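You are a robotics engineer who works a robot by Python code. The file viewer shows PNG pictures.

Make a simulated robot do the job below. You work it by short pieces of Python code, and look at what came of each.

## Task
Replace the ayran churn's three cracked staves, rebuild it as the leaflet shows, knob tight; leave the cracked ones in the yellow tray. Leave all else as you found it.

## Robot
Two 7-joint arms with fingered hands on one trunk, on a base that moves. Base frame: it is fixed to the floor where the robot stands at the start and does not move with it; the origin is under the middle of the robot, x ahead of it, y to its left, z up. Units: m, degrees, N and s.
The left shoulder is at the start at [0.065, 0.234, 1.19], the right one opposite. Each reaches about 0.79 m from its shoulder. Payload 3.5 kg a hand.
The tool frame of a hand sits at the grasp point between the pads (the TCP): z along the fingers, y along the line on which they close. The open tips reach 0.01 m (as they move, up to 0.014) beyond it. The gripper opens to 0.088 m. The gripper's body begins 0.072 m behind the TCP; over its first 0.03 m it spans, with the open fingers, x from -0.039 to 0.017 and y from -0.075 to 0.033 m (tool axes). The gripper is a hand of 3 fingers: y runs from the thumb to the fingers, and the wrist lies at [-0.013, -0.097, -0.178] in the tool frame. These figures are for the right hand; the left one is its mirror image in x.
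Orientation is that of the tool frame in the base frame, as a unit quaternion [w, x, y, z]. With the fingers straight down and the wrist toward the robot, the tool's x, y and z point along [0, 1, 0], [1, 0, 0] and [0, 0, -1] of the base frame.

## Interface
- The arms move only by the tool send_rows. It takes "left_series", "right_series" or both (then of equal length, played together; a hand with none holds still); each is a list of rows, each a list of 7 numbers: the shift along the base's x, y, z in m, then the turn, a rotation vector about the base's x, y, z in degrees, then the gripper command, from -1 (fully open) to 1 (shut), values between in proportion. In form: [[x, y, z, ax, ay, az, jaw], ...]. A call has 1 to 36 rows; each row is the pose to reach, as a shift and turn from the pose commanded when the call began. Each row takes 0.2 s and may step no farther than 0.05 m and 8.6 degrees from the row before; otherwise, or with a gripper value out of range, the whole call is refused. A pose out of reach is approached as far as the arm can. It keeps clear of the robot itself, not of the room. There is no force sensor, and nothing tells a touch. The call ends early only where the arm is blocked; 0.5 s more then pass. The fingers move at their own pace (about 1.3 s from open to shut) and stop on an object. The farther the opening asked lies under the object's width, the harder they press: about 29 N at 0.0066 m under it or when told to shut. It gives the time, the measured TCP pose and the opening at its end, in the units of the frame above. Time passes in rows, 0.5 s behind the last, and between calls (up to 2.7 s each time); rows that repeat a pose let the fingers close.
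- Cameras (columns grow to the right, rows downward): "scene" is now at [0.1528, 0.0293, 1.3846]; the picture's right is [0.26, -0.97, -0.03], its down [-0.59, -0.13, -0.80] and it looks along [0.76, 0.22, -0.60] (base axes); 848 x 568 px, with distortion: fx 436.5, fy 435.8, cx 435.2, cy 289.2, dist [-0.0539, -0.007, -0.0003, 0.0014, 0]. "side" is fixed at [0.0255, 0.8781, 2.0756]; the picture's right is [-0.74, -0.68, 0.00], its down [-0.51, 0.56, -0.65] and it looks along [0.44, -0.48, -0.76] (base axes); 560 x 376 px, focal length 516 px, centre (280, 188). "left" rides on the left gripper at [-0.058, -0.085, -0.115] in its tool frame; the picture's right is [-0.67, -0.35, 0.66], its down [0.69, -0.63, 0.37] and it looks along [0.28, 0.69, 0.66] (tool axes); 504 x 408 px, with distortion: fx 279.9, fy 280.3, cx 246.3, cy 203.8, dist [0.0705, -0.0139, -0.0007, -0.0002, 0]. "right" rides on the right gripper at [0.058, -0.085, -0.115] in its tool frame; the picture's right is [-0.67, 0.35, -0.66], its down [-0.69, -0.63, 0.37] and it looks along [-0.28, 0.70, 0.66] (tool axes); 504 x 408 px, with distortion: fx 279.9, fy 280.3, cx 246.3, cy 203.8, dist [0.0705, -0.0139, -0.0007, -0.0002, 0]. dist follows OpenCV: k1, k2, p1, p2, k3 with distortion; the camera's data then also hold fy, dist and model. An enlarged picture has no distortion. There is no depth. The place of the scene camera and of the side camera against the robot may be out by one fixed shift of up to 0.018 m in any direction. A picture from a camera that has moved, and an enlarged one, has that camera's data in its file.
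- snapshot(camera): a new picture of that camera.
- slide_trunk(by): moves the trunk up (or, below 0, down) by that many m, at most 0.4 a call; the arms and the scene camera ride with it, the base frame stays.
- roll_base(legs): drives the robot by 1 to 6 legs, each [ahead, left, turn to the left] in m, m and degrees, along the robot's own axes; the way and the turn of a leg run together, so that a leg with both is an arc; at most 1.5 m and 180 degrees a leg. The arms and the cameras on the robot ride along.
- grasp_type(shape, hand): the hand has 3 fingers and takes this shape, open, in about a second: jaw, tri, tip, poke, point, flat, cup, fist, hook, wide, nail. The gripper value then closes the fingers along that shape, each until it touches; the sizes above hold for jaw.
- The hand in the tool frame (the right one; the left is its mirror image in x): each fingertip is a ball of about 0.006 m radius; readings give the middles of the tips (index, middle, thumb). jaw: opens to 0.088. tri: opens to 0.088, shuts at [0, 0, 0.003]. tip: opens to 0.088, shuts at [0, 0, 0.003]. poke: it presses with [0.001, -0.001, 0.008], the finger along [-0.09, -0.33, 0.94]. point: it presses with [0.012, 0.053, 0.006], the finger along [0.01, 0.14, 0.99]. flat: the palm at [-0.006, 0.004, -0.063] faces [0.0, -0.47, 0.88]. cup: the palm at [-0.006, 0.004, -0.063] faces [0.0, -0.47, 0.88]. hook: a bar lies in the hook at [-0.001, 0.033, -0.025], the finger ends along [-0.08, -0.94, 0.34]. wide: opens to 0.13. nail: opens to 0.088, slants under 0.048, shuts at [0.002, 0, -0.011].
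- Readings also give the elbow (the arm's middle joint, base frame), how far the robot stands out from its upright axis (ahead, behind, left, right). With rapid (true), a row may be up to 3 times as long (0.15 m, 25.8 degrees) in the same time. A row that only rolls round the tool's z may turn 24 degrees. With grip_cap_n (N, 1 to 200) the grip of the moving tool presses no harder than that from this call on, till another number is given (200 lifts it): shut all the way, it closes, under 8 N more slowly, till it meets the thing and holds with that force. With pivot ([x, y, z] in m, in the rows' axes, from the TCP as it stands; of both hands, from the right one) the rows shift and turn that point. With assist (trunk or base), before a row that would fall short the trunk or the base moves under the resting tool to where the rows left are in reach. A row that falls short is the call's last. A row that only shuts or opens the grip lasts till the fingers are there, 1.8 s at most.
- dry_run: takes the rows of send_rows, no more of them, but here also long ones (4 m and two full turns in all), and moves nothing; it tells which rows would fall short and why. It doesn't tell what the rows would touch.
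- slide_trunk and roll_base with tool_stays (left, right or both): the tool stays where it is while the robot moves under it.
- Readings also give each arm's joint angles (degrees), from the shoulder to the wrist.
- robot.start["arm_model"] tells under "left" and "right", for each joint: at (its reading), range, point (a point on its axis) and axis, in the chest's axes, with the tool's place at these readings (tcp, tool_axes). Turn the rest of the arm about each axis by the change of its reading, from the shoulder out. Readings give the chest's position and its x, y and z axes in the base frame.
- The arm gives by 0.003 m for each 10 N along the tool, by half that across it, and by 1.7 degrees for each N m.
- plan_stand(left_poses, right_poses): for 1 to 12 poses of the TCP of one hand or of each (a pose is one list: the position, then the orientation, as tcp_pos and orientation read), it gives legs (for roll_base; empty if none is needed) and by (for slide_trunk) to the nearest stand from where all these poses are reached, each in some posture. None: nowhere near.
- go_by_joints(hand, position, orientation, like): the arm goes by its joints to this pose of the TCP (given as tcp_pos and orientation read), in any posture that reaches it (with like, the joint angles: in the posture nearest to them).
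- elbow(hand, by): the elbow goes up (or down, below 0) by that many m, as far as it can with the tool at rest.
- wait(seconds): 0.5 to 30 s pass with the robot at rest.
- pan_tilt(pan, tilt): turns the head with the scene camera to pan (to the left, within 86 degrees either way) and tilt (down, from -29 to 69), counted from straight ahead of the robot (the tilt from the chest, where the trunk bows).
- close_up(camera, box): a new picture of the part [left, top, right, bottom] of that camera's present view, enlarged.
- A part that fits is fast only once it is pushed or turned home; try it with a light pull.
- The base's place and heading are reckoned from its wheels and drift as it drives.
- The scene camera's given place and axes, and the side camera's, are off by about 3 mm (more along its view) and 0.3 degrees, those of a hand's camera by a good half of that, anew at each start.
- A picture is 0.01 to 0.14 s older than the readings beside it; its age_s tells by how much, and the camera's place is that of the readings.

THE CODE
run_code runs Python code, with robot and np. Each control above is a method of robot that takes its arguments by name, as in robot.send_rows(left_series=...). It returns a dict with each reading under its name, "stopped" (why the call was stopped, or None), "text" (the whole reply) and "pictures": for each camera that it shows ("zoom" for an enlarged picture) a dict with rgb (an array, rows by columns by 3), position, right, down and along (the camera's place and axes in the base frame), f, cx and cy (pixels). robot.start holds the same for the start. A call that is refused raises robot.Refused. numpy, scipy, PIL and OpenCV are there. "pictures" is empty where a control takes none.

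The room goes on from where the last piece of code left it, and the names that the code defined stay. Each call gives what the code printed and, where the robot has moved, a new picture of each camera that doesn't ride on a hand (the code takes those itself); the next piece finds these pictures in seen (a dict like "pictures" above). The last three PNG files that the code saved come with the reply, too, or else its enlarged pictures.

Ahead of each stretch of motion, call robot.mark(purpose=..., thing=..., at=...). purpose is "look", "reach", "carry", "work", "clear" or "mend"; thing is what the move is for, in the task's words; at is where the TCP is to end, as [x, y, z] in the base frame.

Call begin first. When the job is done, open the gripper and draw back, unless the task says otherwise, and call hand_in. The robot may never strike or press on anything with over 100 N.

Request:
begin()

```text
The code runs in /workdir/runs/start0.
time: 0.0
left_tcp_pos: [0.3684, 0.3608, 1.3424]
left_orientation: [0.001, 0.706, 0.708, 0.0]
left_width: 0.0875
left_shape: jaw
left_fingertips: [[-0.0054, 0.0496, 0.0025], [0.0094, 0.0502, 0.0024], [-0.001, -0.0499, 0.0008]]
left_joint angles: [99.8, 98.0, -33.1, 102.3, 155.1, -139.1, 88.4]
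left_elbow: [0.1382, 0.504, 1.3047]
right_tcp_pos: [0.342, 0.0143, 1.3394]
right_orientation: [-0.002, 0.707, 0.707, -0.002]
right_width: 0.0875
right_shape: jaw
right_fingertips: [[0.0042, 0.0483, 0.001], [-0.0089, 0.0502, 0.003], [0.0001, -0.0497, 0.0011]]
right_joint angles: [152.9, 47.7, -82.5, 97.3, -104.6, 113.0, -134.3]
right_elbow: [0.2063, -0.276, 1.4619]
trunk travel left (down, up): [-0.25, 0.205]
robot x, y, heading: [0.0, 0.0001, 0.0]
stands out: [0.431, 0.23, 0.571, 0.329]
chest position: [0.005, 0.0021, 1.1738]
chest axes: [[0.9935, -0.0002, -0.1136], [0.0, 1.0, -0.0014], [0.1136, 0.0014, 0.9935]]
head pan, tilt: [15.1, 30.9]
at 0 s; pictures: scene, side
```

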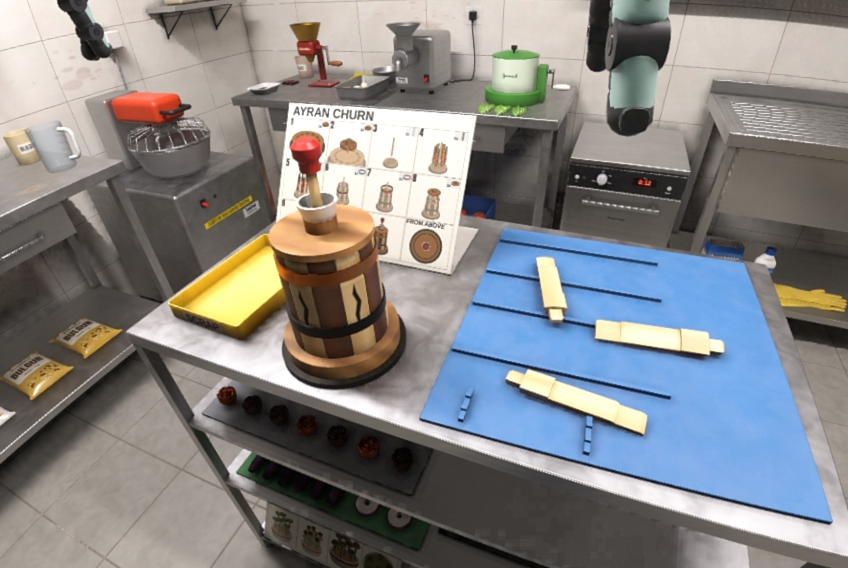

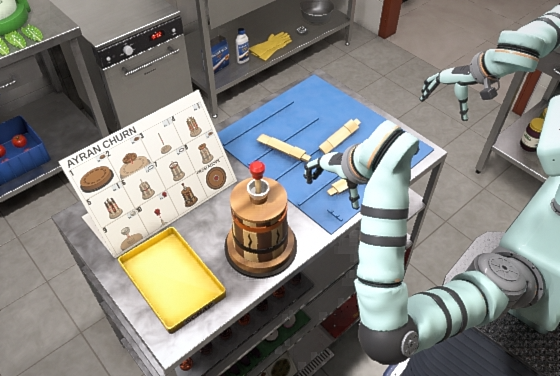

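```python
from PIL import Image
import json
def save(p,name):
    Image.fromarray(np.asarray(p['rgb']).astype('uint8')).save(name)
r=robot.close_up(camera='scene',box=[265,95,485,280]); p=r['pictures']['zoom']; print(p['rgb'].shape,{k:v for k,v in p.items() if k!='rgb'}); save(p,'a.png')
r=robot.close_up(camera='side',box=[50,85,240,260]); p=r['pictures']['zoom']; save(p,'b.png')
r=robot.close_up(camera='scene',box=[230,125,450,395]); p=r['pictures']['zoom']; save(p,'c.png')
print(robot.start.keys())
print(robot.start['arm_model'])
```

```text
(572, 848, 3) {'position': array([0.1528, 0.0293, 1.3846]), 'right': array([ 0.2583, -0.9657, -0.0282]), 'down': array([-0.5901, -0.1346, -0.796 ]), 'along': array([ 0.7649,  0.2222, -0.6046]), 'f': 1316.8, 'cx': 610.8, 'cy': 599.5, 'age_s': 0.042}
dict_keys(['stopped', 'text', 'time', 'left_tcp_pos', 'left_orientation', 'left_width', 'left_shape', 'left_fingertips', 'left_joint angles', 'left_elbow', 'right_tcp_pos', 'right_orientation', 'right_width', 'right_shape', 'right_fingertips', 'right_joint angles', 'right_elbow', 'trunk travel left (down, up)', 'robot x, y, heading', 'stands out', 'chest position', 'chest axes', 'head pan, tilt', 'pictures', 'arm_model'])
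{'left': {'at': [99.84, 98.04, -33.06, 102.3, 155.11, -139.1, 88.42], 'range': [[-66.0, 170.0], [-23.0, 147.0], [-147.0, 147.0], [2.0, 144.0], [-164.0, 164.0], [-164.0, 164.0], [-172.0, 172.0]], 'point': [[0.0376, 0.1714, 0.0012], [0.0571, 0.2319, 0.0236], [0.0712, 0.3163, 0.0525], [0.1152, 0.5031, 0.1444], [0.1534, 0.4773, 0.2285], [0.2202, 0.3712, 0.377], [0.2582, 0.3713, 0.3372]], 'axis': [[0.0007, -0.9549, -0.2968], [-0.1726, -0.2925, 0.9406], [-0.1558, -0.9348, -0.3193], [0.9093, -0.0095, -0.416], [-0.3438, 0.5461, -0.7639], [-0.9717, -0.0247, -0.2351], [-0.6899, -0.0013, 0.7239]], 'slides': [False, False, False, False, False, False, False], 'tcp': [0.337, 0.3588, 0.2115], 'tool_axes': [[-0.001, 1.0, 0.0009], [0.9933, 0.0009, 0.1153], [0.1153, 0.001, -0.9933]]}, 'right': {'at': [152.95, 47.69, -82.5, 97.27, -104.62, 112.98, -134.35], 'range': [[-66.0, 170.0], [-23.0, 147.0], [-147.0, 147.0], [2.0, 144.0], [-164.0, 164.0], [-164.0, 164.0], [-172.0, 172.0]], 'point': [[0.0376, -0.1746, 0.0008], [0.0466, -0.2309, 0.0367], [0.0819, -0.2543, 0.1165], [0.1673, -0.2811, 0.3095], [0.1846, -0.1943, 0.3466], [0.1966, -0.0017, 0.37], [0.2344, -0.0016, 0.3301]], 'axis': [[-0.0004, -0.9557, 0.2942], [0.8914, -0.1337, -0.433], [0.3902, -0.2592, 0.8835], [-0.9139, 0.0077, 0.4059], [0.0618, 0.9908, 0.1201], [-0.1056, 0.6069, -0.7877], [0.6882, 0.0022, -0.7256]], 'slides': [False, False, False, False, False, False, False], 'tcp': [0.3129, 0.0114, 0.2043], 'tool_axes': [[-0.0009, 1.0, 0.0021], [0.9936, 0.0006, 0.1129], [0.1129, 0.0022, -0.9936]]}}
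at 0 s; pictures: a.png, b.png, c.png
```

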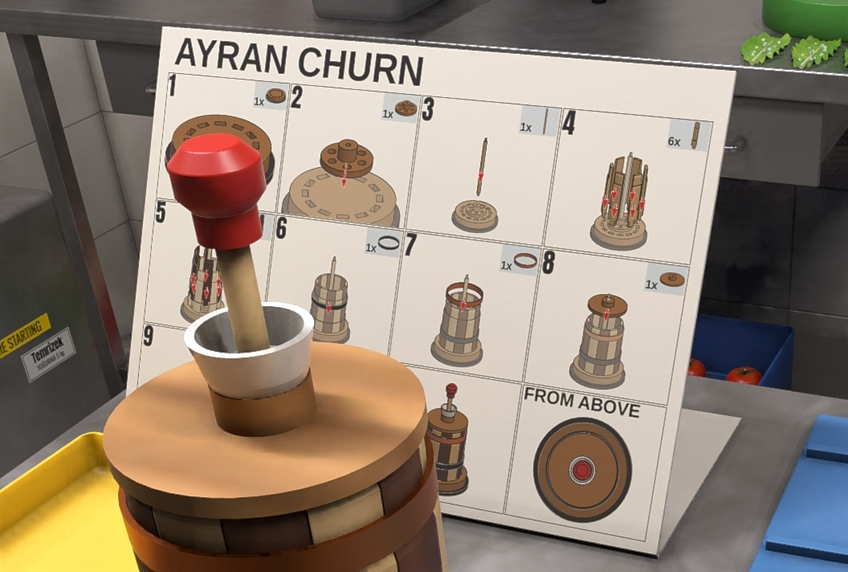

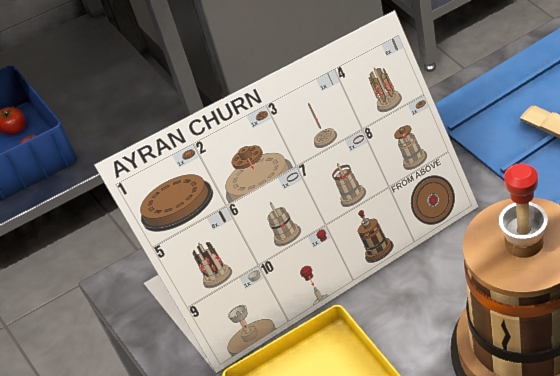

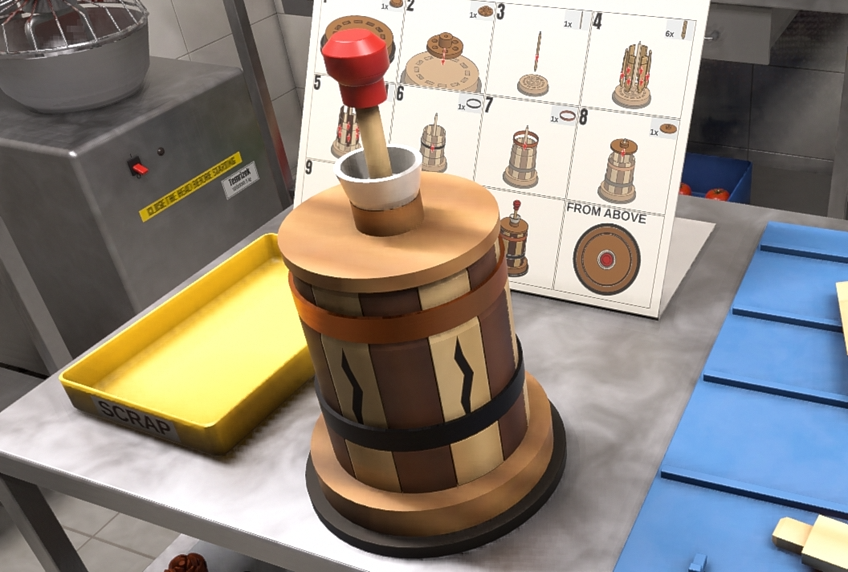

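```python
def zoom(cam,box,name=None):
    r=robot.close_up(camera=cam,box=[int(v) for v in box]); p=r['pictures']['zoom']
    if name: save(p,name)
    return p
z1=zoom('scene',[320,115,480,200],'a.png')
z2=zoom('scene',[320,165,480,275],'b.png')
z3=zoom('side',[65,170,175,255],'c.png')
```

```text
at 0 s; pictures: a.png, b.png, c.png
```

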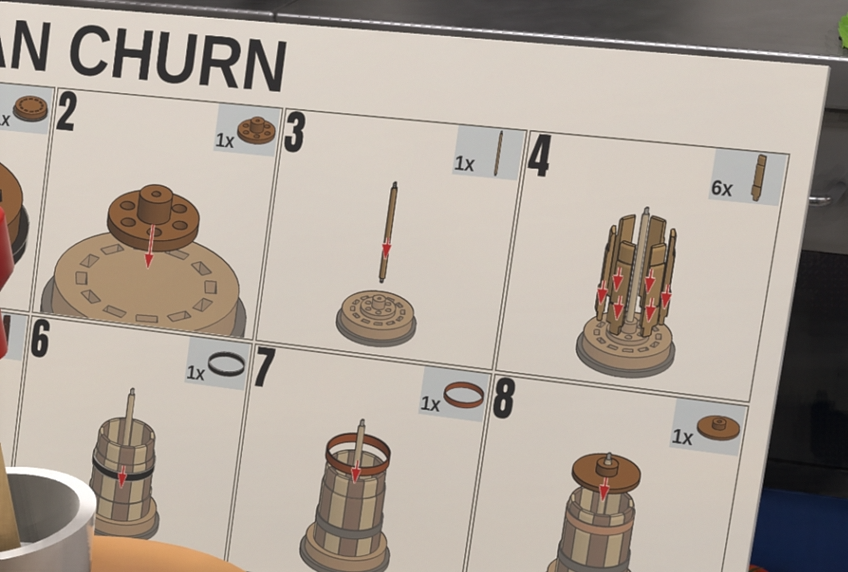

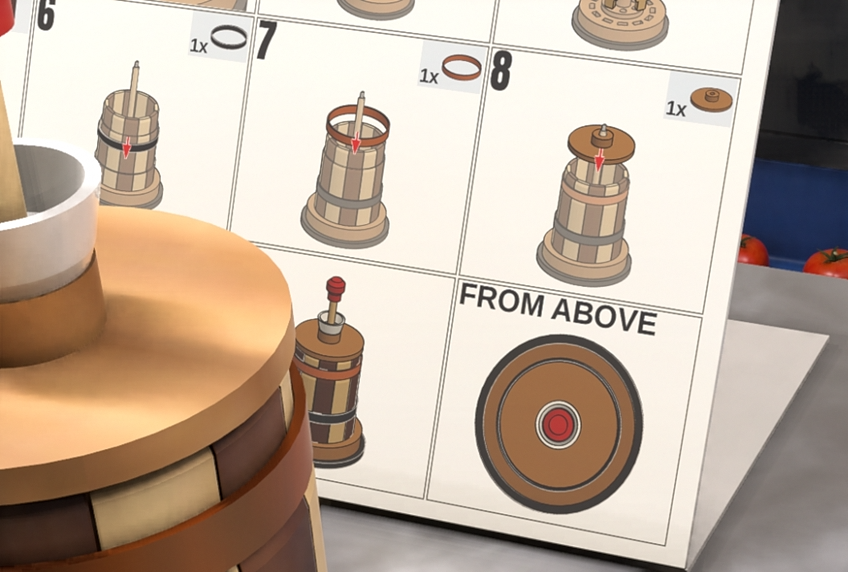

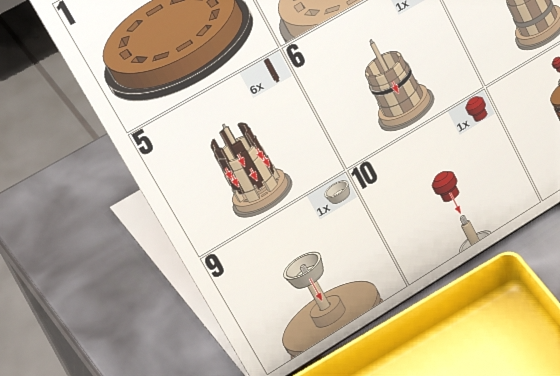

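```python
z4=zoom('side',[190,150,340,290],'a.png')
z5=zoom('scene',[420,230,760,470],'b.png')
z6=zoom('side',[215,70,450,240],'c.png')
```

```text
at 0 s; pictures: a.png, b.png, c.png
```

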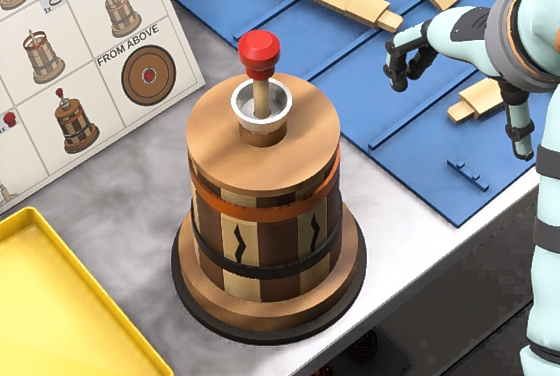

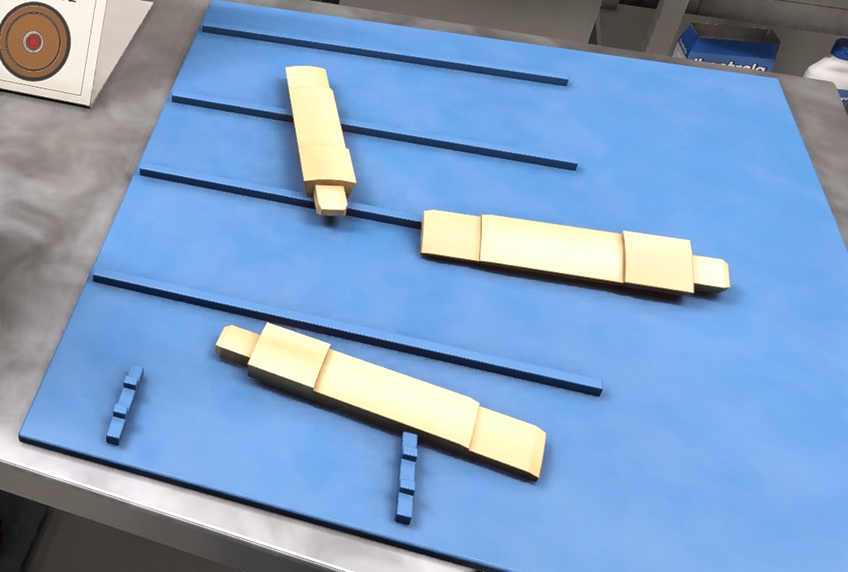

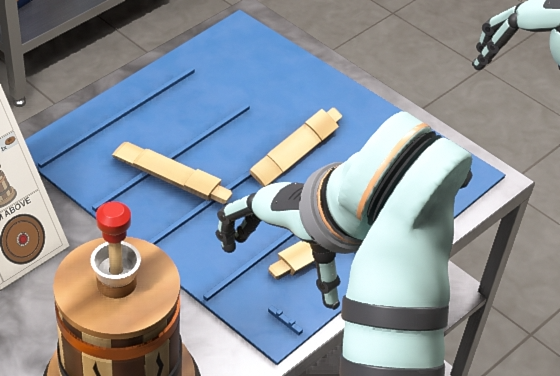

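```python
z7=zoom('scene',[250,130,392,225],'a.png')
z8=zoom('scene',[255,195,405,295],'b.png')
z9=zoom('scene',[265,285,420,390],'c.png')
for z in (z7,z8,z9,z4,z5,z6): print({k:v for k,v in z.items() if k!='rgb'})
print({k:v for k,v in robot.start['pictures']['scene'].items() if k!='rgb'})
```

```text
{'position': array([0.1528, 0.0293, 1.3846]), 'right': array([ 0.2583, -0.9657, -0.0282]), 'down': array([-0.5901, -0.1346, -0.796 ]), 'along': array([ 0.7649,  0.2222, -0.6046]), 'f': 2539.5, 'cx': 1099.8, 'cy': 946.3, 'age_s': 0.042}
{'position': array([0.1528, 0.0293, 1.3846]), 'right': array([ 0.2583, -0.9657, -0.0282]), 'down': array([-0.5901, -0.1346, -0.796 ]), 'along': array([ 0.7649,  0.2222, -0.6046]), 'f': 2425.8, 'cx': 1015.8, 'cy': 535.2, 'age_s': 0.042}
{'position': array([0.1528, 0.0293, 1.3846]), 'right': array([ 0.2583, -0.9657, -0.0282]), 'down': array([-0.5901, -0.1346, -0.796 ]), 'along': array([ 0.7649,  0.2222, -0.6046]), 'f': 2343.3, 'cx': 928.0, 'cy': 22.6, 'age_s': 0.042}
{'position': array([0.0255, 0.8781, 2.0756]), 'right': array([-0.7378, -0.6751,  0.    ]), 'down': array([-0.5117,  0.5593, -0.6522]), 'along': array([ 0.4403, -0.4812, -0.758 ]), 'f': 1387.2, 'cx': 320.3, 'cy': 102.1, 'age_s': 0.023}
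{'position': array([0.1528, 0.0293, 1.3846]), 'right': array([ 0.2583, -0.9657, -0.0282]), 'down': array([-0.5901, -0.1346, -0.796 ]), 'along': array([ 0.7649,  0.2222, -0.6046]), 'f': 993.9, 'cx': 54.7, 'cy': 139.5, 'age_s': 0.042}
{'position': array([0.0255, 0.8781, 2.0756]), 'right': array([-0.7378, -0.6751,  0.    ]), 'down': array([-0.5117,  0.5593, -0.6522]), 'along': array([ 0.4403, -0.4812, -0.758 ]), 'f': 1142.4, 'cx': 163.9, 'cy': 261.0, 'age_s': 0.023}
{'position': array([0.1528, 0.0293, 1.3846]), 'right': array([ 0.2583, -0.9657, -0.0282]), 'down': array([-0.5901, -0.1346, -0.796 ]), 'along': array([ 0.7649,  0.2222, -0.6046]), 'f': 436.5, 'cx': 435.2, 'cy': 289.2, 'fy': 435.8, 'dist': array([-0.0539, -0.007 , -0.0003,  0.0014,  0.    ]), 'model': 'radial', 'age_s': 0.042}
at 0 s; pictures: a.png, b.png, c.png
```

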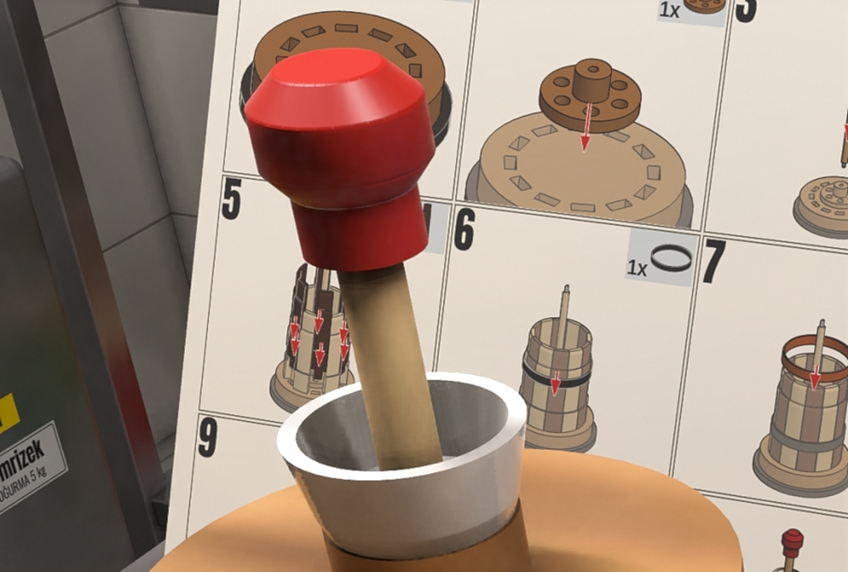

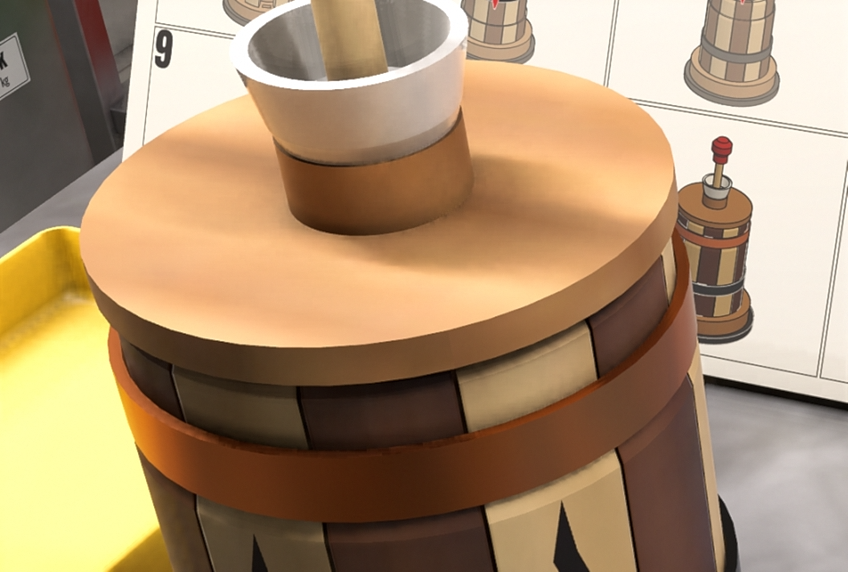

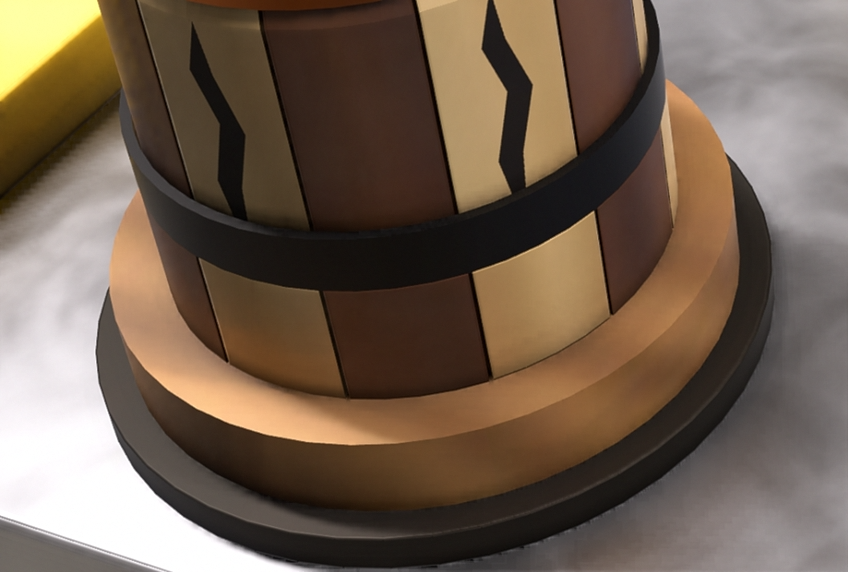

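```python
import cv2
from scipy.spatial.transform import Rotation as R
from scipy.optimize import least_squares
np.set_printoptions(precision=4,suppress=True,linewidth=160)
def camR(p):
    M=np.array([p['right'],p['down'],p['along']],float)
    u,s,vt=np.linalg.svd(M); return u@vt
def KD(p):
    K=np.array([[p['f'],0,p['cx']],[0,p.get('fy',p['f']),p['cy']],[0,0,1]],float)
    D=np.array(p.get('dist',np.zeros(5)),float) if p.get('dist',None) is not None else np.zeros(5)
    return K,D
def ray(p,uv):
    K,D=KD(p)
    x=cv2.undistortPoints(np.array([[uv]],float),K,D)[0,0]
    d=camR(p).T@np.array([x[0],x[1],1.]); return np.array(p['position'],float),d/np.linalg.norm(d)
def proj(p,X):
    K,D=KD(p); X=np.atleast_2d(np.array(X,float))
    Xc=(X-np.array(p['position']))@camR(p).T
    uv,_=cv2.projectPoints(Xc,np.zeros(3),np.zeros(3),K,D); return uv[:,0,:]
def onz(p,uv,z):
    o,d=ray(p,uv); return o+d*(z-o[2])/d[2]
def tri(*obs):
    A=np.zeros((3,3));b=np.zeros(3);rs=[ray(p,uv) for p,uv in obs]
    for o,d in rs:
        M=np.eye(3)-np.outer(d,d);A+=M;b+=M@o
    X=np.linalg.solve(A,b)
    return X,[round(float(np.linalg.norm(np.cross(X-o,d))),4) for o,d in rs]
S0=robot.start['pictures']['scene']; D0=robot.start['pictures']['side']
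print('knob top',tri((z7,(328,66)),(z4,(259,42))))
print('cup rim',tri((z7,(402,425)),(z4,(262,100))))
print('mat corner near-left',tri((z5,(20,437)),(z6,(278,361))))
print('mat far right',tri((z5,(777,79)),(z6,(241,11))))
print('rib end1',tri((z5,(568,81)),(z6,(194,70))))
print('rib end2',tri((z5,(576,165)),(z6,(248,107))))
print('rib4 left',tri((z5,(95,274)),(z6,(205,297))))
print('table corner',tri((S0,(128,330)),(D0,(172,361))))
```

```text
knob top (array([0.6083, 0.3183, 1.2193]), [0.0019, 0.0019])
cup rim (array([0.6085, 0.3179, 1.1416]), [0.0006, 0.0006])
mat corner near-left (array([0.4909, 0.1547, 0.8946]), [0.0008, 0.0008])
mat far right (array([ 0.991 , -0.3697,  0.8945]), [0.0013, 0.0013])
rib end1 (array([ 0.9455, -0.1985,  0.8975]), [0.0009, 0.0009])
rib end2 (array([ 0.8264, -0.1893,  0.8969]), [0.0008, 0.0008])
rib4 left (array([0.6259, 0.1413, 0.8995]), [0.0002, 0.0002])
table corner (array([0.5326, 0.695 , 0.9027]), [0.0011, 0.0011])
at 0 s; pictures: none, as the robot has not moved
```

```python
def snap(cam,name=None):
    r=robot.snapshot(camera=cam); p=r['pictures'][cam]
    if name: save(p,name)
    return p
L0=snap('left','a.png'); R0=snap('right','b.png')
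for z in (L0,R0): print({k:v for k,v in z.items() if k!='rgb'})
```

```text
{'position': array([0.283 , 0.3045, 1.4573]), 'right': array([-0.3481, -0.671 , -0.6546]), 'down': array([-0.6311,  0.684 , -0.3657]), 'along': array([ 0.6932,  0.2859, -0.6616]), 'f': 279.9, 'cx': 246.3, 'cy': 203.8, 'fy': 280.3, 'dist': array([ 0.0705, -0.0139, -0.0007, -0.0002,  0.    ]), 'model': 'radial', 'age_s': 0.046}
{'position': array([0.2576, 0.0728, 1.4547]), 'right': array([ 0.3496, -0.6684,  0.6565]), 'down': array([-0.6301, -0.6863, -0.3632]), 'along': array([ 0.6934, -0.2866, -0.6611]), 'f': 279.9, 'cx': 246.3, 'cy': 203.8, 'fy': 280.3, 'dist': array([ 0.0705, -0.0139, -0.0007, -0.0002,  0.    ]), 'model': 'radial', 'age_s': 0.047}
at 0 s; pictures: a.png, b.png
```

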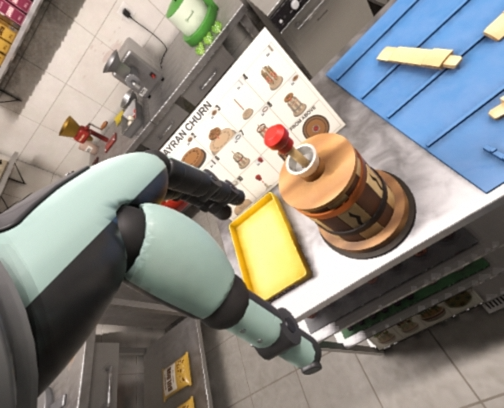

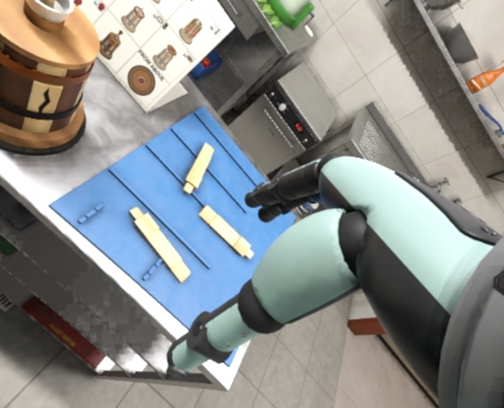

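```python
zl1=zoom('left',[255,110,425,265],'a.png')
zr1=zoom('right',[40,100,270,300],'b.png')
zl2=zoom('left',[320,0,504,200],'c.png')
```

```text
at 0 s; pictures: a.png, b.png, c.png
```

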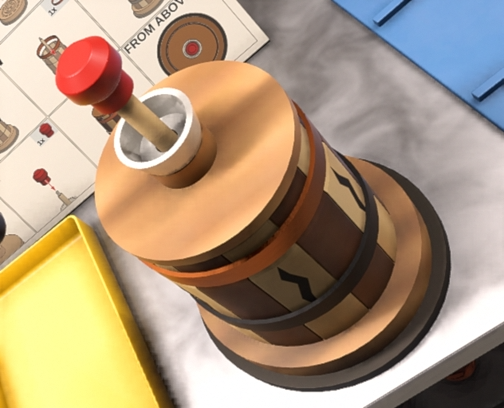

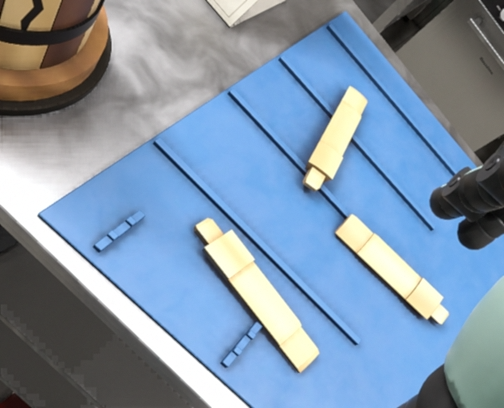

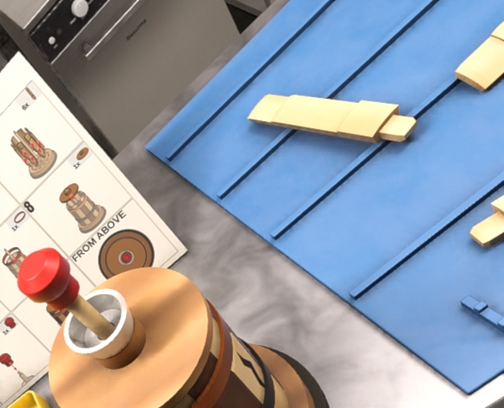

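```python
obs={
'mnl':[('scene',z5,(20,437)),('side',z6,(278,361)),('right',zr1,(39,215)),('left',zl2,(470,393))],
'r4l':[('scene',z5,(95,274)),('side',z6,(205,297)),('right',zr1,(155,142)),('left',zl2,(352,295))],
'r3l':[('scene',z5,(141,171)),('right',zr1,(230,92)),('left',zl2,(273,236))],
'r2l':[('scene',z5,(174,98)),('side',z6,(94,208)),('right',zr1,(280,58)),('left',zl2,(219,195))],
'r1l':[('scene',z5,(204,28)),('side',z6,(41,164)),('right',zr1,(328,26)),('left',zl2,(169,158))],
'r2r':[('scene',z5,(576,165)),('side',z6,(248,107)),('right',zr1,(433,228))],
'r4r':[('scene',z5,(602,385)),('right',zr1,(358,342))],
'knob':[('scene',z7,(326,66)),('side',z4,(259,42)),('left',zl1,(81,67))],
'cup':[('scene',z7,(402,425)),('side',z4,(262,100)),('left',zl1,(153,128))],
}
cams=['scene','side','left','right']
def adj(p,dp,dr):
    q=dict(p); Rm=R.from_rotvec(dr).as_matrix()
    q['position']=np.array(p['position'])+dp
    for k in ('right','down','along'): q[k]=Rm@np.array(p[k])
    return q
names=list(obs)
X0=np.array([tri(*[(p,uv) for c,p,uv in obs[n]])[0] for n in names])
def res(x):
    sh=x[:3]; cp=x[3:27].reshape(4,6); X=x[27:].reshape(-1,3); out=[]
    for i,n in enumerate(names):
        for c,p,uv in obs[n]:
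            j=cams.index(c); q=adj(p,cp[j,:3]+(sh if j<2 else 0),cp[j,3:])
            out+=list((proj(q,X[i])[0]-uv)/1.5)
    for j in range(4):
        s=1 if j<2 else 0.55
        out+=list(cp[j,:3]/(0.002*s))+list(cp[j,3:]/np.radians(0.2*s))
    out+=list(sh/0.012)
    return np.array(out)
sol=least_squares(res,np.r_[np.zeros(27),X0.ravel()])
print(sol.cost,'shift',sol.x[:3]); cp=sol.x[3:27].reshape(4,6); print(cp[:,:3],np.degrees(cp[:,3:]))
print('sd',np.sqrt(np.diag(np.linalg.inv(sol.jac.T@sol.jac)))[[0,1,2,27,28,29,48,49,50]])
for n,X in zip(names,sol.x[27:].reshape(-1,3)): print(n,X)
SH=sol.x[:3].copy(); CP=cp.copy()
```

```text
15.92788023431636 shift [-0.0008  0.0084 -0.0158]
[[ 0.0002  0.0002 -0.0012]
 [-0.0002  0.      0.0007]
 [-0.0002 -0.0007  0.0002]
 [ 0.0002  0.0006 -0.0001]] [[-0.349  -0.2875  0.0598]
 [-0.1136 -0.0355  0.0256]
 [ 0.0174  0.099  -0.0625]
 [ 0.0803  0.0047  0.0228]]
sd [0.0028 0.0027 0.0028 0.0021 0.0013 0.0041 0.0026 0.0014 0.0022]
mnl [0.4907 0.1603 0.8801]
r4l [0.6258 0.147  0.8857]
r3l [0.7474 0.1384 0.8832]
r2l [0.8506 0.1305 0.8841]
r1l [0.9682 0.1221 0.886 ]
r2r [ 0.8269 -0.1827  0.8864]
r4r [ 0.5988 -0.1645  0.8949]
knob [0.6075 0.3251 1.2045]
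cup [0.6091 0.325  1.126 ]
at 0 s; pictures: none, as the robot has not moved
```

```python
def fix(p,c):
    j=cams.index(c)
    if j<2: return adj(p,CP[j,:3]+SH,CP[j,3:])
    return p
Z7,Z8,Z9,Z5=[fix(z,'scene') for z in (z7,z8,z9,z5)]; Z4,Z6=[fix(z,'side') for z in (z4,z6)]
def circ(c,r,z,n=720):
    t=np.linspace(0,2*np.pi,n); return np.c_[c[0]+r*np.cos(t),c[1]+r*np.sin(t),np.full(n,z)]
def fitcirc(data,x0):
    def f(x):
        o=[]
        for p,pts in data:
            for uv in pts:
                X=onz(p,uv,x[3]); o.append(np.hypot(*(X[:2]-x[:2]))-x[2])
        return np.array(o)*1000
    s=least_squares(f,x0); return s.x,np.sqrt(np.mean(s.fun**2))
def fitrz(data,c,x0):
    def f(x):
        o=[]
        for p,pts in data:
            for uv in pts:
                X=onz(p,uv,x[1]); o.append(np.hypot(*(X[:2]-c))-x[0])
        return np.array(o)*1000
    s=least_squares(f,x0); return s.x,np.sqrt(np.mean(s.fun**2))
print('lid top',fitcirc([(Z8,[(80,235),(110,175),(200,110),(520,65),(620,95),(676,165),(640,238),(540,300),(400,340),(300,347),(200,338),(110,295)]),(Z4,[(186,130),(205,93),(320,93),(340,130),(320,170),(264,191),(205,170)]),(zl1,[(96,190),(125,245),(180,260),(250,230),(293,160),(290,100),(235,61)])],[.608,.325,.08,1.09]))
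print('cup rim',fitcirc([(Z7,[(277,440),(310,400),(450,372),(527,410),(490,455),(380,480),(310,472)]),(Z4,[(231,101),(262,78),(293,100),(262,124)]),(zl1,[(114,143),(135,169),(175,155),(193,115),(170,88)])],[.608,.325,.03,1.12]))
print('knob top',fitcirc([(Z7,[(272,71),(330,47),(381,60),(325,85)])],[.608,.325,.01,1.204]))
print('base top',fitcirc([(Z9,[(110,275),(135,358),(240,428),(360,445),(500,422),(640,338),(720,235),(728,165)]),(Z4,[(181,250),(205,298),(270,317),(335,290),(358,245)])],[.608,.325,.1,.91]))
print('pad top',fitcirc([(Z9,[(96,350),(130,460),(240,525),(360,540),(520,505),(680,410),(765,280),(765,215)])],[.608,.325,.11,.89]))
```

```text
lid top (array([0.6094, 0.3248, 0.0701, 1.0859]), np.float64(0.9086379627225469))
cup rim (array([0.6103, 0.3254, 0.0274, 1.1257]), np.float64(1.2670132756123513))
knob top (array([0.1523, 0.0379, 0.    , 1.3677]), np.float64(8.573208196061263e-05))
base top (array([0.6085, 0.3248, 0.0896, 0.9111]), np.float64(1.2138641887425794))
pad top (array([0.1522, 0.0379, 0.    , 1.3677]), np.float64(1.9587825576460286e-06))
at 0 s; pictures: none, as the robot has not moved
```

```python
C=np.array([0.609,0.325])
def fitpx(data,c,x0):
    def f(x):
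        o=[]
        for p,pts in data:
            uv=proj(p,circ(c,x[0],x[1],3000))
            for q in pts: 
                d=np.linalg.norm(uv-q,axis=1); o.append(d.min())
        return np.array(o)
    s=least_squares(f,x0,diff_step=1e-3,x_scale=[.01,.01]); return s.x,round(float(np.sqrt(np.mean(s.fun**2))),2)
def rz(name,pts,x0,p): print(name,*fitrz([(p,pts)],C,x0))
rz('knob top',[(272,71),(330,47),(381,60),(325,85)],[.01,1.204],Z7)
rz('knob upper band',[(246,115),(280,130),(340,130),(400,113),(426,93)],[.018,1.195],Z7)
rz('knob lower band',[(258,172),(290,195),(345,197),(410,177),(435,148)],[.018,1.18],Z7)
rz('knob neck bottom',[(303,257),(330,270),(370,270),(410,260),(428,243)],[.012,1.16],Z7)
rz('cup rim',[(277,440),(310,400),(450,372),(527,410),(490,455),(380,480),(310,472)],[.027,1.125],Z7)
rz('cup bottom',[(275,140),(310,162),(360,166),(420,150),(460,112)],[.021,1.105],Z8)
rz('boss bottom',[(290,210),(320,230),(365,235),(430,222),(472,188)],[.021,1.086],Z8)
rz('lid top',[(80,235),(110,175),(200,110),(520,65),(620,95),(676,165),(640,238),(540,300),(400,340),(300,347),(200,338),(110,295)],[.07,1.086],Z8)
rz('lid bottom',[(97,305),(150,355),(230,380),(330,386),(460,370),(590,315),(660,255)],[.07,1.076],Z8)
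rz('copper top outer',[(108,335),(135,395),(200,437),(320,457),(470,442),(600,390),(680,310),(691,270)],[.072,1.06],Z8)
rz('copper bottom outer',[(135,440),(200,495),(320,521),(480,505),(615,447),(690,365)],[.072,1.04],Z8)
rz('black top outer',[(120,110),(140,165),(200,212),(310,238),(455,225),(580,172),(650,100),(665,50)],[.076,.97],Z9)
rz('black bottom outer',[(145,210),(200,258),(320,290),(472,272),(595,210),(660,130)],[.076,.96],Z9)
rz('stave foot',[(180,315),(228,362),(348,398),(490,379),(610,314),(672,228)],[.076,.91],Z9)
rz('base top',[(110,275),(135,358),(240,428),(360,445),(500,422),(640,338),(720,235),(728,165)],[.09,.91],Z9)
rz('base bottom',[(140,405),(240,487),(380,511),(520,480),(660,395),(735,290)],[.09,.89],Z9)
rz('pad top',[(96,350),(130,460),(240,525),(360,540),(520,505),(680,410),(765,280),(765,215)],[.1,.89],Z9)
rz('pad bottom',[(140,480),(240,545),(380,567),(540,530),(690,430),(770,320)],[.1,.88],Z9)
for uv in [(228,362),(348,398),(490,379),(610,314),(672,228)]:
    X=onz(Z9,uv,0.911); print(X,np.degrees(np.arctan2(X[1]-C[1],X[0]-C[0]))%360,np.hypot(*(X[:2]-C)))
for uv in [(240,295),(261,301),(298,296),(327,276)]:
    X=onz(Z4,uv,0.911); print('side',X,np.degrees(np.arctan2(X[1]-C[1],X[0]-C[0]))%360,np.hypot(*(X[:2]-C)))
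z10=zoom('side',[218,185,305,280],'a.png')
z11=zoom('right',[0,0,110,160],'b.png')
z12=zoom('scene',[490,350,660,460],'c.png')
```

```text
knob top [0.0114 1.2044] 0.818894084546026
knob upper band [0.0179 1.1973] 0.5031544199024088
knob lower band [0.0181 1.1842] 0.8821791631104187
knob neck bottom [0.0481 1.1459] 6.014720968922871
cup rim [0.0272 1.126 ] 0.28966851944120203
cup bottom [0.0215 1.1041] 0.28491641582198735
boss bottom [0.0218 1.086 ] 0.2524381972973521
lid top [0.07  1.086] 0.5200599688410671
lid bottom [0.0695 1.0753] 0.32465286754477707
copper top outer [0.0703 1.0566] 0.8045196955682634
copper bottom outer [0.0703 1.0388] 0.2805823513898869
black top outer [0.0743 0.9679] 1.880136962090769
black bottom outer [0.0747 0.9513] 0.7729560231636206
stave foot [0.0737 0.9109] 0.7087299619313044
base top [0.0896 0.9109] 1.2505456611078365
base bottom [0.0911 0.8875] 1.08812662983844
pad top [0.1    0.8866] 1.936182199799991
pad bottom [0.1009 0.877 ] 1.6009891327546268
[0.5408 0.3508 0.911 ] 159.2560688652511 0.0729324866381962
[0.5363 0.3126 0.911 ] 189.71428715951237 0.07371389521292622
[0.5521 0.2781 0.911 ] 219.48244387339125 0.07370865479411907
[0.5835 0.2556 0.911 ] 249.8136895058449 0.07395230923522826
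[0.6213 0.251  0.911 ] 279.45969968931263 0.07500391300866478
side [0.5839 0.3904 0.911 ] 110.96863129023785 0.07006216692320989
side [0.564  0.3815 0.911 ] 128.5341578656163 0.07223630191554897
side [0.5414 0.353  0.911 ] 157.5511755272643 0.07319566709299484
side [0.5361 0.3166 0.911 ] 186.59903139394842 0.07333891351611459
at 0 s; pictures: a.png, b.png, c.png
```

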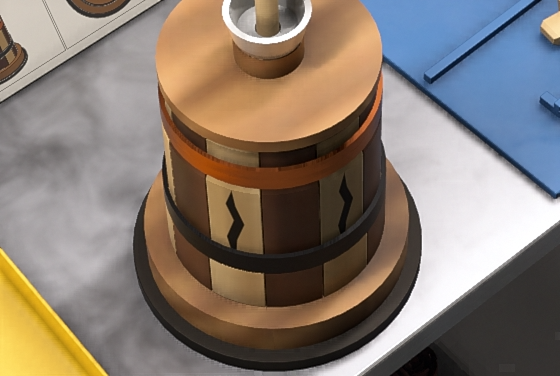

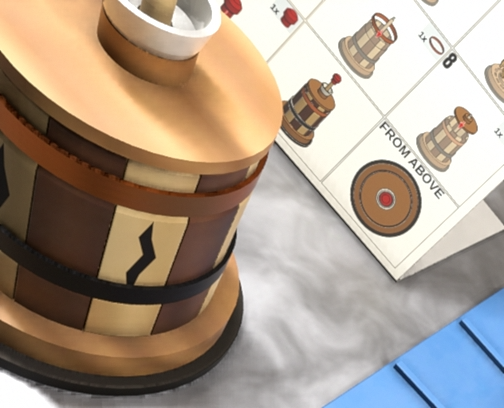

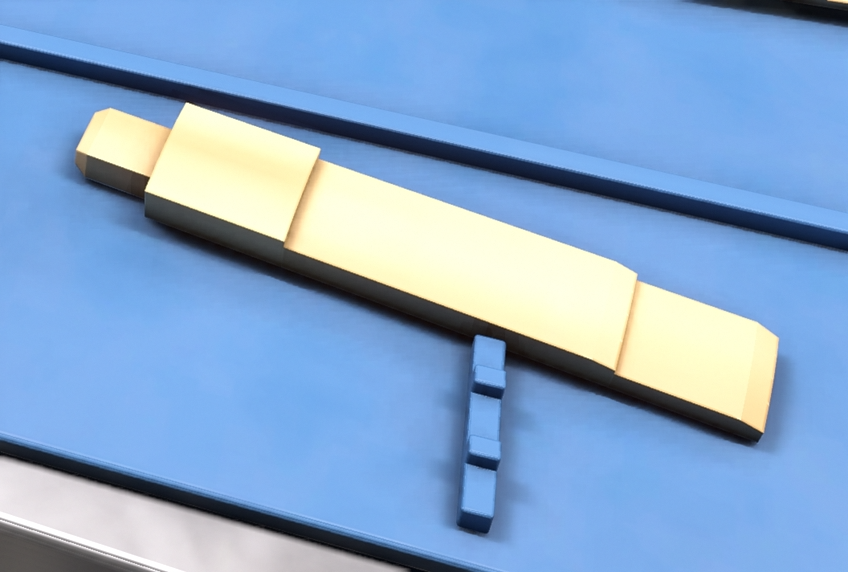

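```python
def ortho(p,z,xr,yr,s=1000,grid=0.05):
    xs=np.arange(xr[1],xr[0],-1/s); ys=np.arange(yr[1],yr[0],-1/s)
    XX,YY=np.meshgrid(xs,ys,indexing='ij'); P=np.c_[XX.ravel(),YY.ravel(),np.full(XX.size,z)]
    K,D=KD(p); Xc=(P-np.array(p['position']))@camR(p).T
    x=Xc[:,0]/Xc[:,2]; y=Xc[:,1]/Xc[:,2]; r2=x*x+y*y; k=1+D[0]*r2+D[1]*r2**2
    xd=x*k+2*D[2]*x*y+D[3]*(r2+2*x*x); yd=y*k+D[2]*(r2+2*y*y)+2*D[3]*x*y
    u=(K[0,0]*xd+K[0,2]); v=(K[1,1]*yd+K[1,2]); bad=(Xc[:,2]<=0)|(r2>3); u[bad]=-1
    im=cv2.remap(np.asarray(p['rgb']).astype('uint8'),u.reshape(XX.shape).astype('float32'),v.reshape(XX.shape).astype('float32'),cv2.INTER_CUBIC)
    im=np.ascontiguousarray(im)
    if grid:
        ov=im.copy()
        for gx in np.arange(np.ceil(xr[0]/grid)*grid,xr[1],grid):
            r=int(round((xr[1]-gx)*s)); cv2.line(ov,(0,r),(im.shape[1],r),(255,0,0),1); cv2.putText(im,'%.2f'%gx,(0,r),0,0.4,(255,0,0),1); cv2.putText(ov,'%.2f'%gx,(0,r),0,0.4,(255,0,0),1)
        for gy in np.arange(np.ceil(yr[0]/grid)*grid,yr[1],grid):
            c=int(round((yr[1]-gy)*s)); cv2.line(ov,(c,0),(c,im.shape[0]),(255,0,0),1); cv2.putText(im,'%.2f'%gy,(c,12),0,0.4,(255,0,0),1); cv2.putText(ov,'%.2f'%gy,(c,12),0,0.4,(255,0,0),1)
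        im=cv2.addWeighted(im,0.7,ov,0.3,0)
    return im
Image.fromarray(ortho(fix(S0,'scene'),0.882,(0.35,1.1),(-0.45,0.8))).save('a.png')
z13=zoom('side',[105,195,195,255],'b.png')
z14=zoom('left',[205,140,290,210],'c.png')
```

```text
at 0 s; pictures: a.png, b.png, c.png
```

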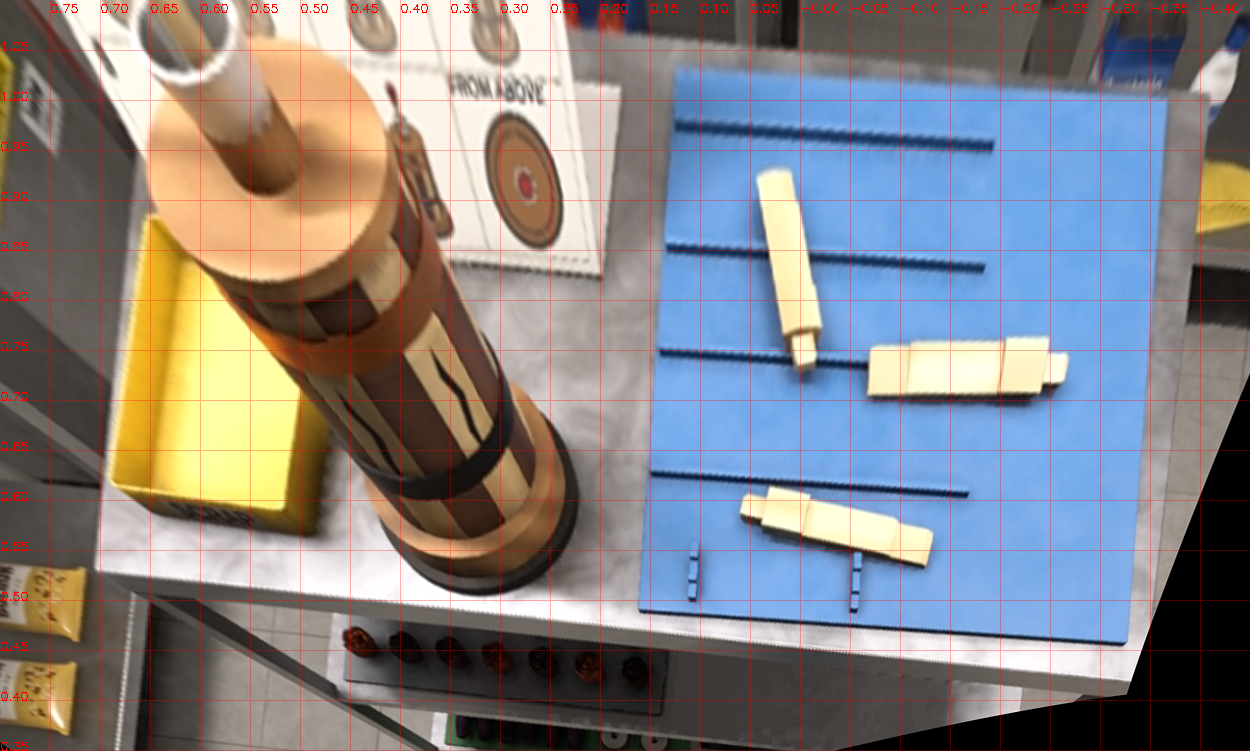

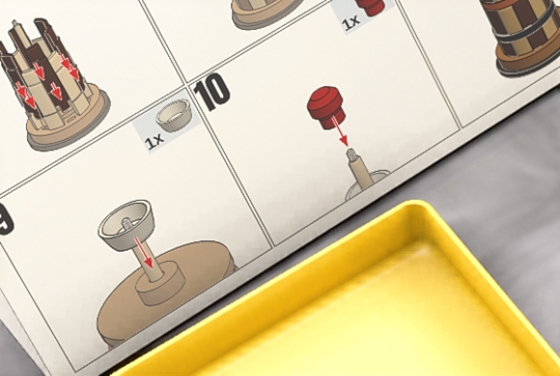

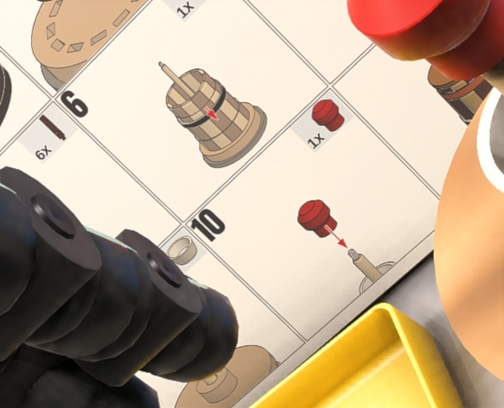

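```python
AM=robot.start['arm_model']
def rod_(a,th):
    K=np.array([[0,-a[2],a[1]],[a[2],0,-a[0]],[-a[1],a[0],0]]); return np.eye(3)+np.sin(th)*K+(1-np.cos(th))*K@K
ARM={}
for h in ('left','right'):
    m=AM[h]; ax=np.array(m['axis'],float); ax/=np.linalg.norm(ax,axis=1)[:,None]
    T=np.array(m['tool_axes'],float).T; u,s,vt=np.linalg.svd(T)
    ARM[h]=dict(at=np.radians(m['at']),rng=np.radians(m['range']),pt=np.array(m['point'],float),ax=ax,tcp=np.array(m['tcp'],float),T=u@vt)
def fkc(h,q):
    a=ARM[h]; Rm=np.eye(3); t=np.zeros(3); pts=[];axs=[]
    for i in range(7):
        pts.append(Rm@a['pt'][i]+t); axs.append(Rm@a['ax'][i])
        Ri=rod_(a['ax'][i],q[i]-a['at'][i]); ti=a['pt'][i]-Ri@a['pt'][i]
        t=Rm@ti+t; Rm=Rm@Ri
    return Rm@a['tcp']+t,Rm@a['T'],np.array(pts),np.array(axs)
def chest(st):
    M=np.array(st['chest axes'],float).T; u,s,vt=np.linalg.svd(M); return np.array(st['chest position'],float),u@vt
def fk(h,q,ch):
    p,T,pts,axs=fkc(h,q); return ch[0]+ch[1]@p,ch[1]@T,pts@ch[1].T+ch[0],axs@ch[1].T
def ik(h,P,T,ch,q0,it=80,margin=3):
    q=np.array(q0,float).copy(); a=ARM[h]; lo=a['rng'][:,0]+np.radians(margin); hi=a['rng'][:,1]-np.radians(margin)
    for k in range(it):
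        p,Tt,pts,axs=fk(h,q,ch)
        e=np.r_[P-p,0.3*R.from_matrix(T@Tt.T).as_rotvec()]
        if np.linalg.norm(e)<2e-4: break
        J=np.r_[np.cross(axs,p-pts).T,0.3*axs.T]
        free=np.ones(7,bool)
        for _ in range(3):
            Jf=J*free; dq=Jf.T@np.linalg.solve(Jf@Jf.T+2e-4*np.eye(6),e)
            blk=((q<=lo)&(dq<0))|((q>=hi)&(dq>0))
            if not blk.any(): break
            free&=~blk
        n=np.abs(dq).max()
        if n>0.25: dq*=0.25/n
        q=np.clip(q+dq,lo,hi)
    return q,np.linalg.norm(e)
def q2m(q): return R.from_quat([q[1],q[2],q[3],q[0]]).as_matrix()
def m2q(M):
    q=R.from_matrix(M).as_quat(); return [float(q[3]),float(q[0]),float(q[1]),float(q[2])]
st=robot.start; ch0=chest(st)
for h in ('left','right'):
    p,T,pts,axs=fk(h,np.radians(st[h+'_joint angles']),ch0); print(h,p,st[h+'_tcp_pos'],np.degrees(R.from_matrix(T@q2m(st[h+'_orientation']).T).as_rotvec())); print(pts); print(axs)
    print('in tool',(pts-p)@T, axs[-1]@T)
```

```text
left [0.3641 0.3611 1.3447] [0.3684, 0.3608, 1.3424] [ 0.0859  0.0648 -0.1351]
[[0.0425 0.1735 1.1705]
 [0.0644 0.234  1.1904]
 [0.0818 0.3185 1.2174]
 [0.1361 0.5053 1.3034]
 [0.1837 0.4796 1.3826]
 [0.2672 0.3737 1.5225]
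 [0.3003 0.3737 1.4786]]
[[-0.033  -0.9553 -0.2936]
 [-0.0639 -0.2912  0.9545]
 [-0.1918 -0.9351 -0.2981]
 [ 0.8554 -0.0104 -0.5179]
 [-0.4293  0.5454 -0.7199]
 [-0.9923 -0.0247 -0.1217]
 [-0.6021 -0.0003  0.7985]]
in tool [[-0.1874 -0.3218  0.1741]
 [-0.1269 -0.2998  0.1542]
 [-0.0425 -0.2824  0.1272]
 [ 0.1444 -0.228   0.0412]
 [ 0.1186 -0.1803 -0.0379]
 [ 0.0127 -0.0969 -0.1779]
 [ 0.0127 -0.0638 -0.1339]] [ 0.     -0.6018 -0.7986]
right [0.3391 0.0136 1.3408] [0.342, 0.0143, 1.3394] [ 0.0536 -0.205  -0.0233]
[[ 0.0424 -0.1725  1.1706]
 [ 0.0555 -0.2288  1.2053]
 [ 0.0997 -0.2521  1.2806]
 [ 0.2066 -0.2787  1.4625]
 [ 0.228  -0.1918  1.4973]
 [ 0.2426  0.0008  1.5188]
 [ 0.2756  0.0008  1.4748]]
[[ 0.033  -0.9553  0.2937]
 [ 0.836  -0.1347 -0.532 ]
 [ 0.4886 -0.2583  0.8334]
 [-0.8614  0.0087  0.5078]
 [ 0.0752  0.991   0.1105]
 [-0.1953  0.6056 -0.7714]
 [ 0.6002  0.0006 -0.7999]]
in tool [[-0.1864 -0.2963  0.1707]
 [-0.2426 -0.2833  0.1359]
 [-0.2658 -0.2392  0.0605]
 [-0.2922 -0.1327 -0.1217]
 [-0.2053 -0.1114 -0.1564]
 [-0.0126 -0.0969 -0.1778]
 [-0.0127 -0.0638 -0.1339]] [0.0001 0.6018 0.7986]
at 0 s; pictures: none, as the robot has not moved
```

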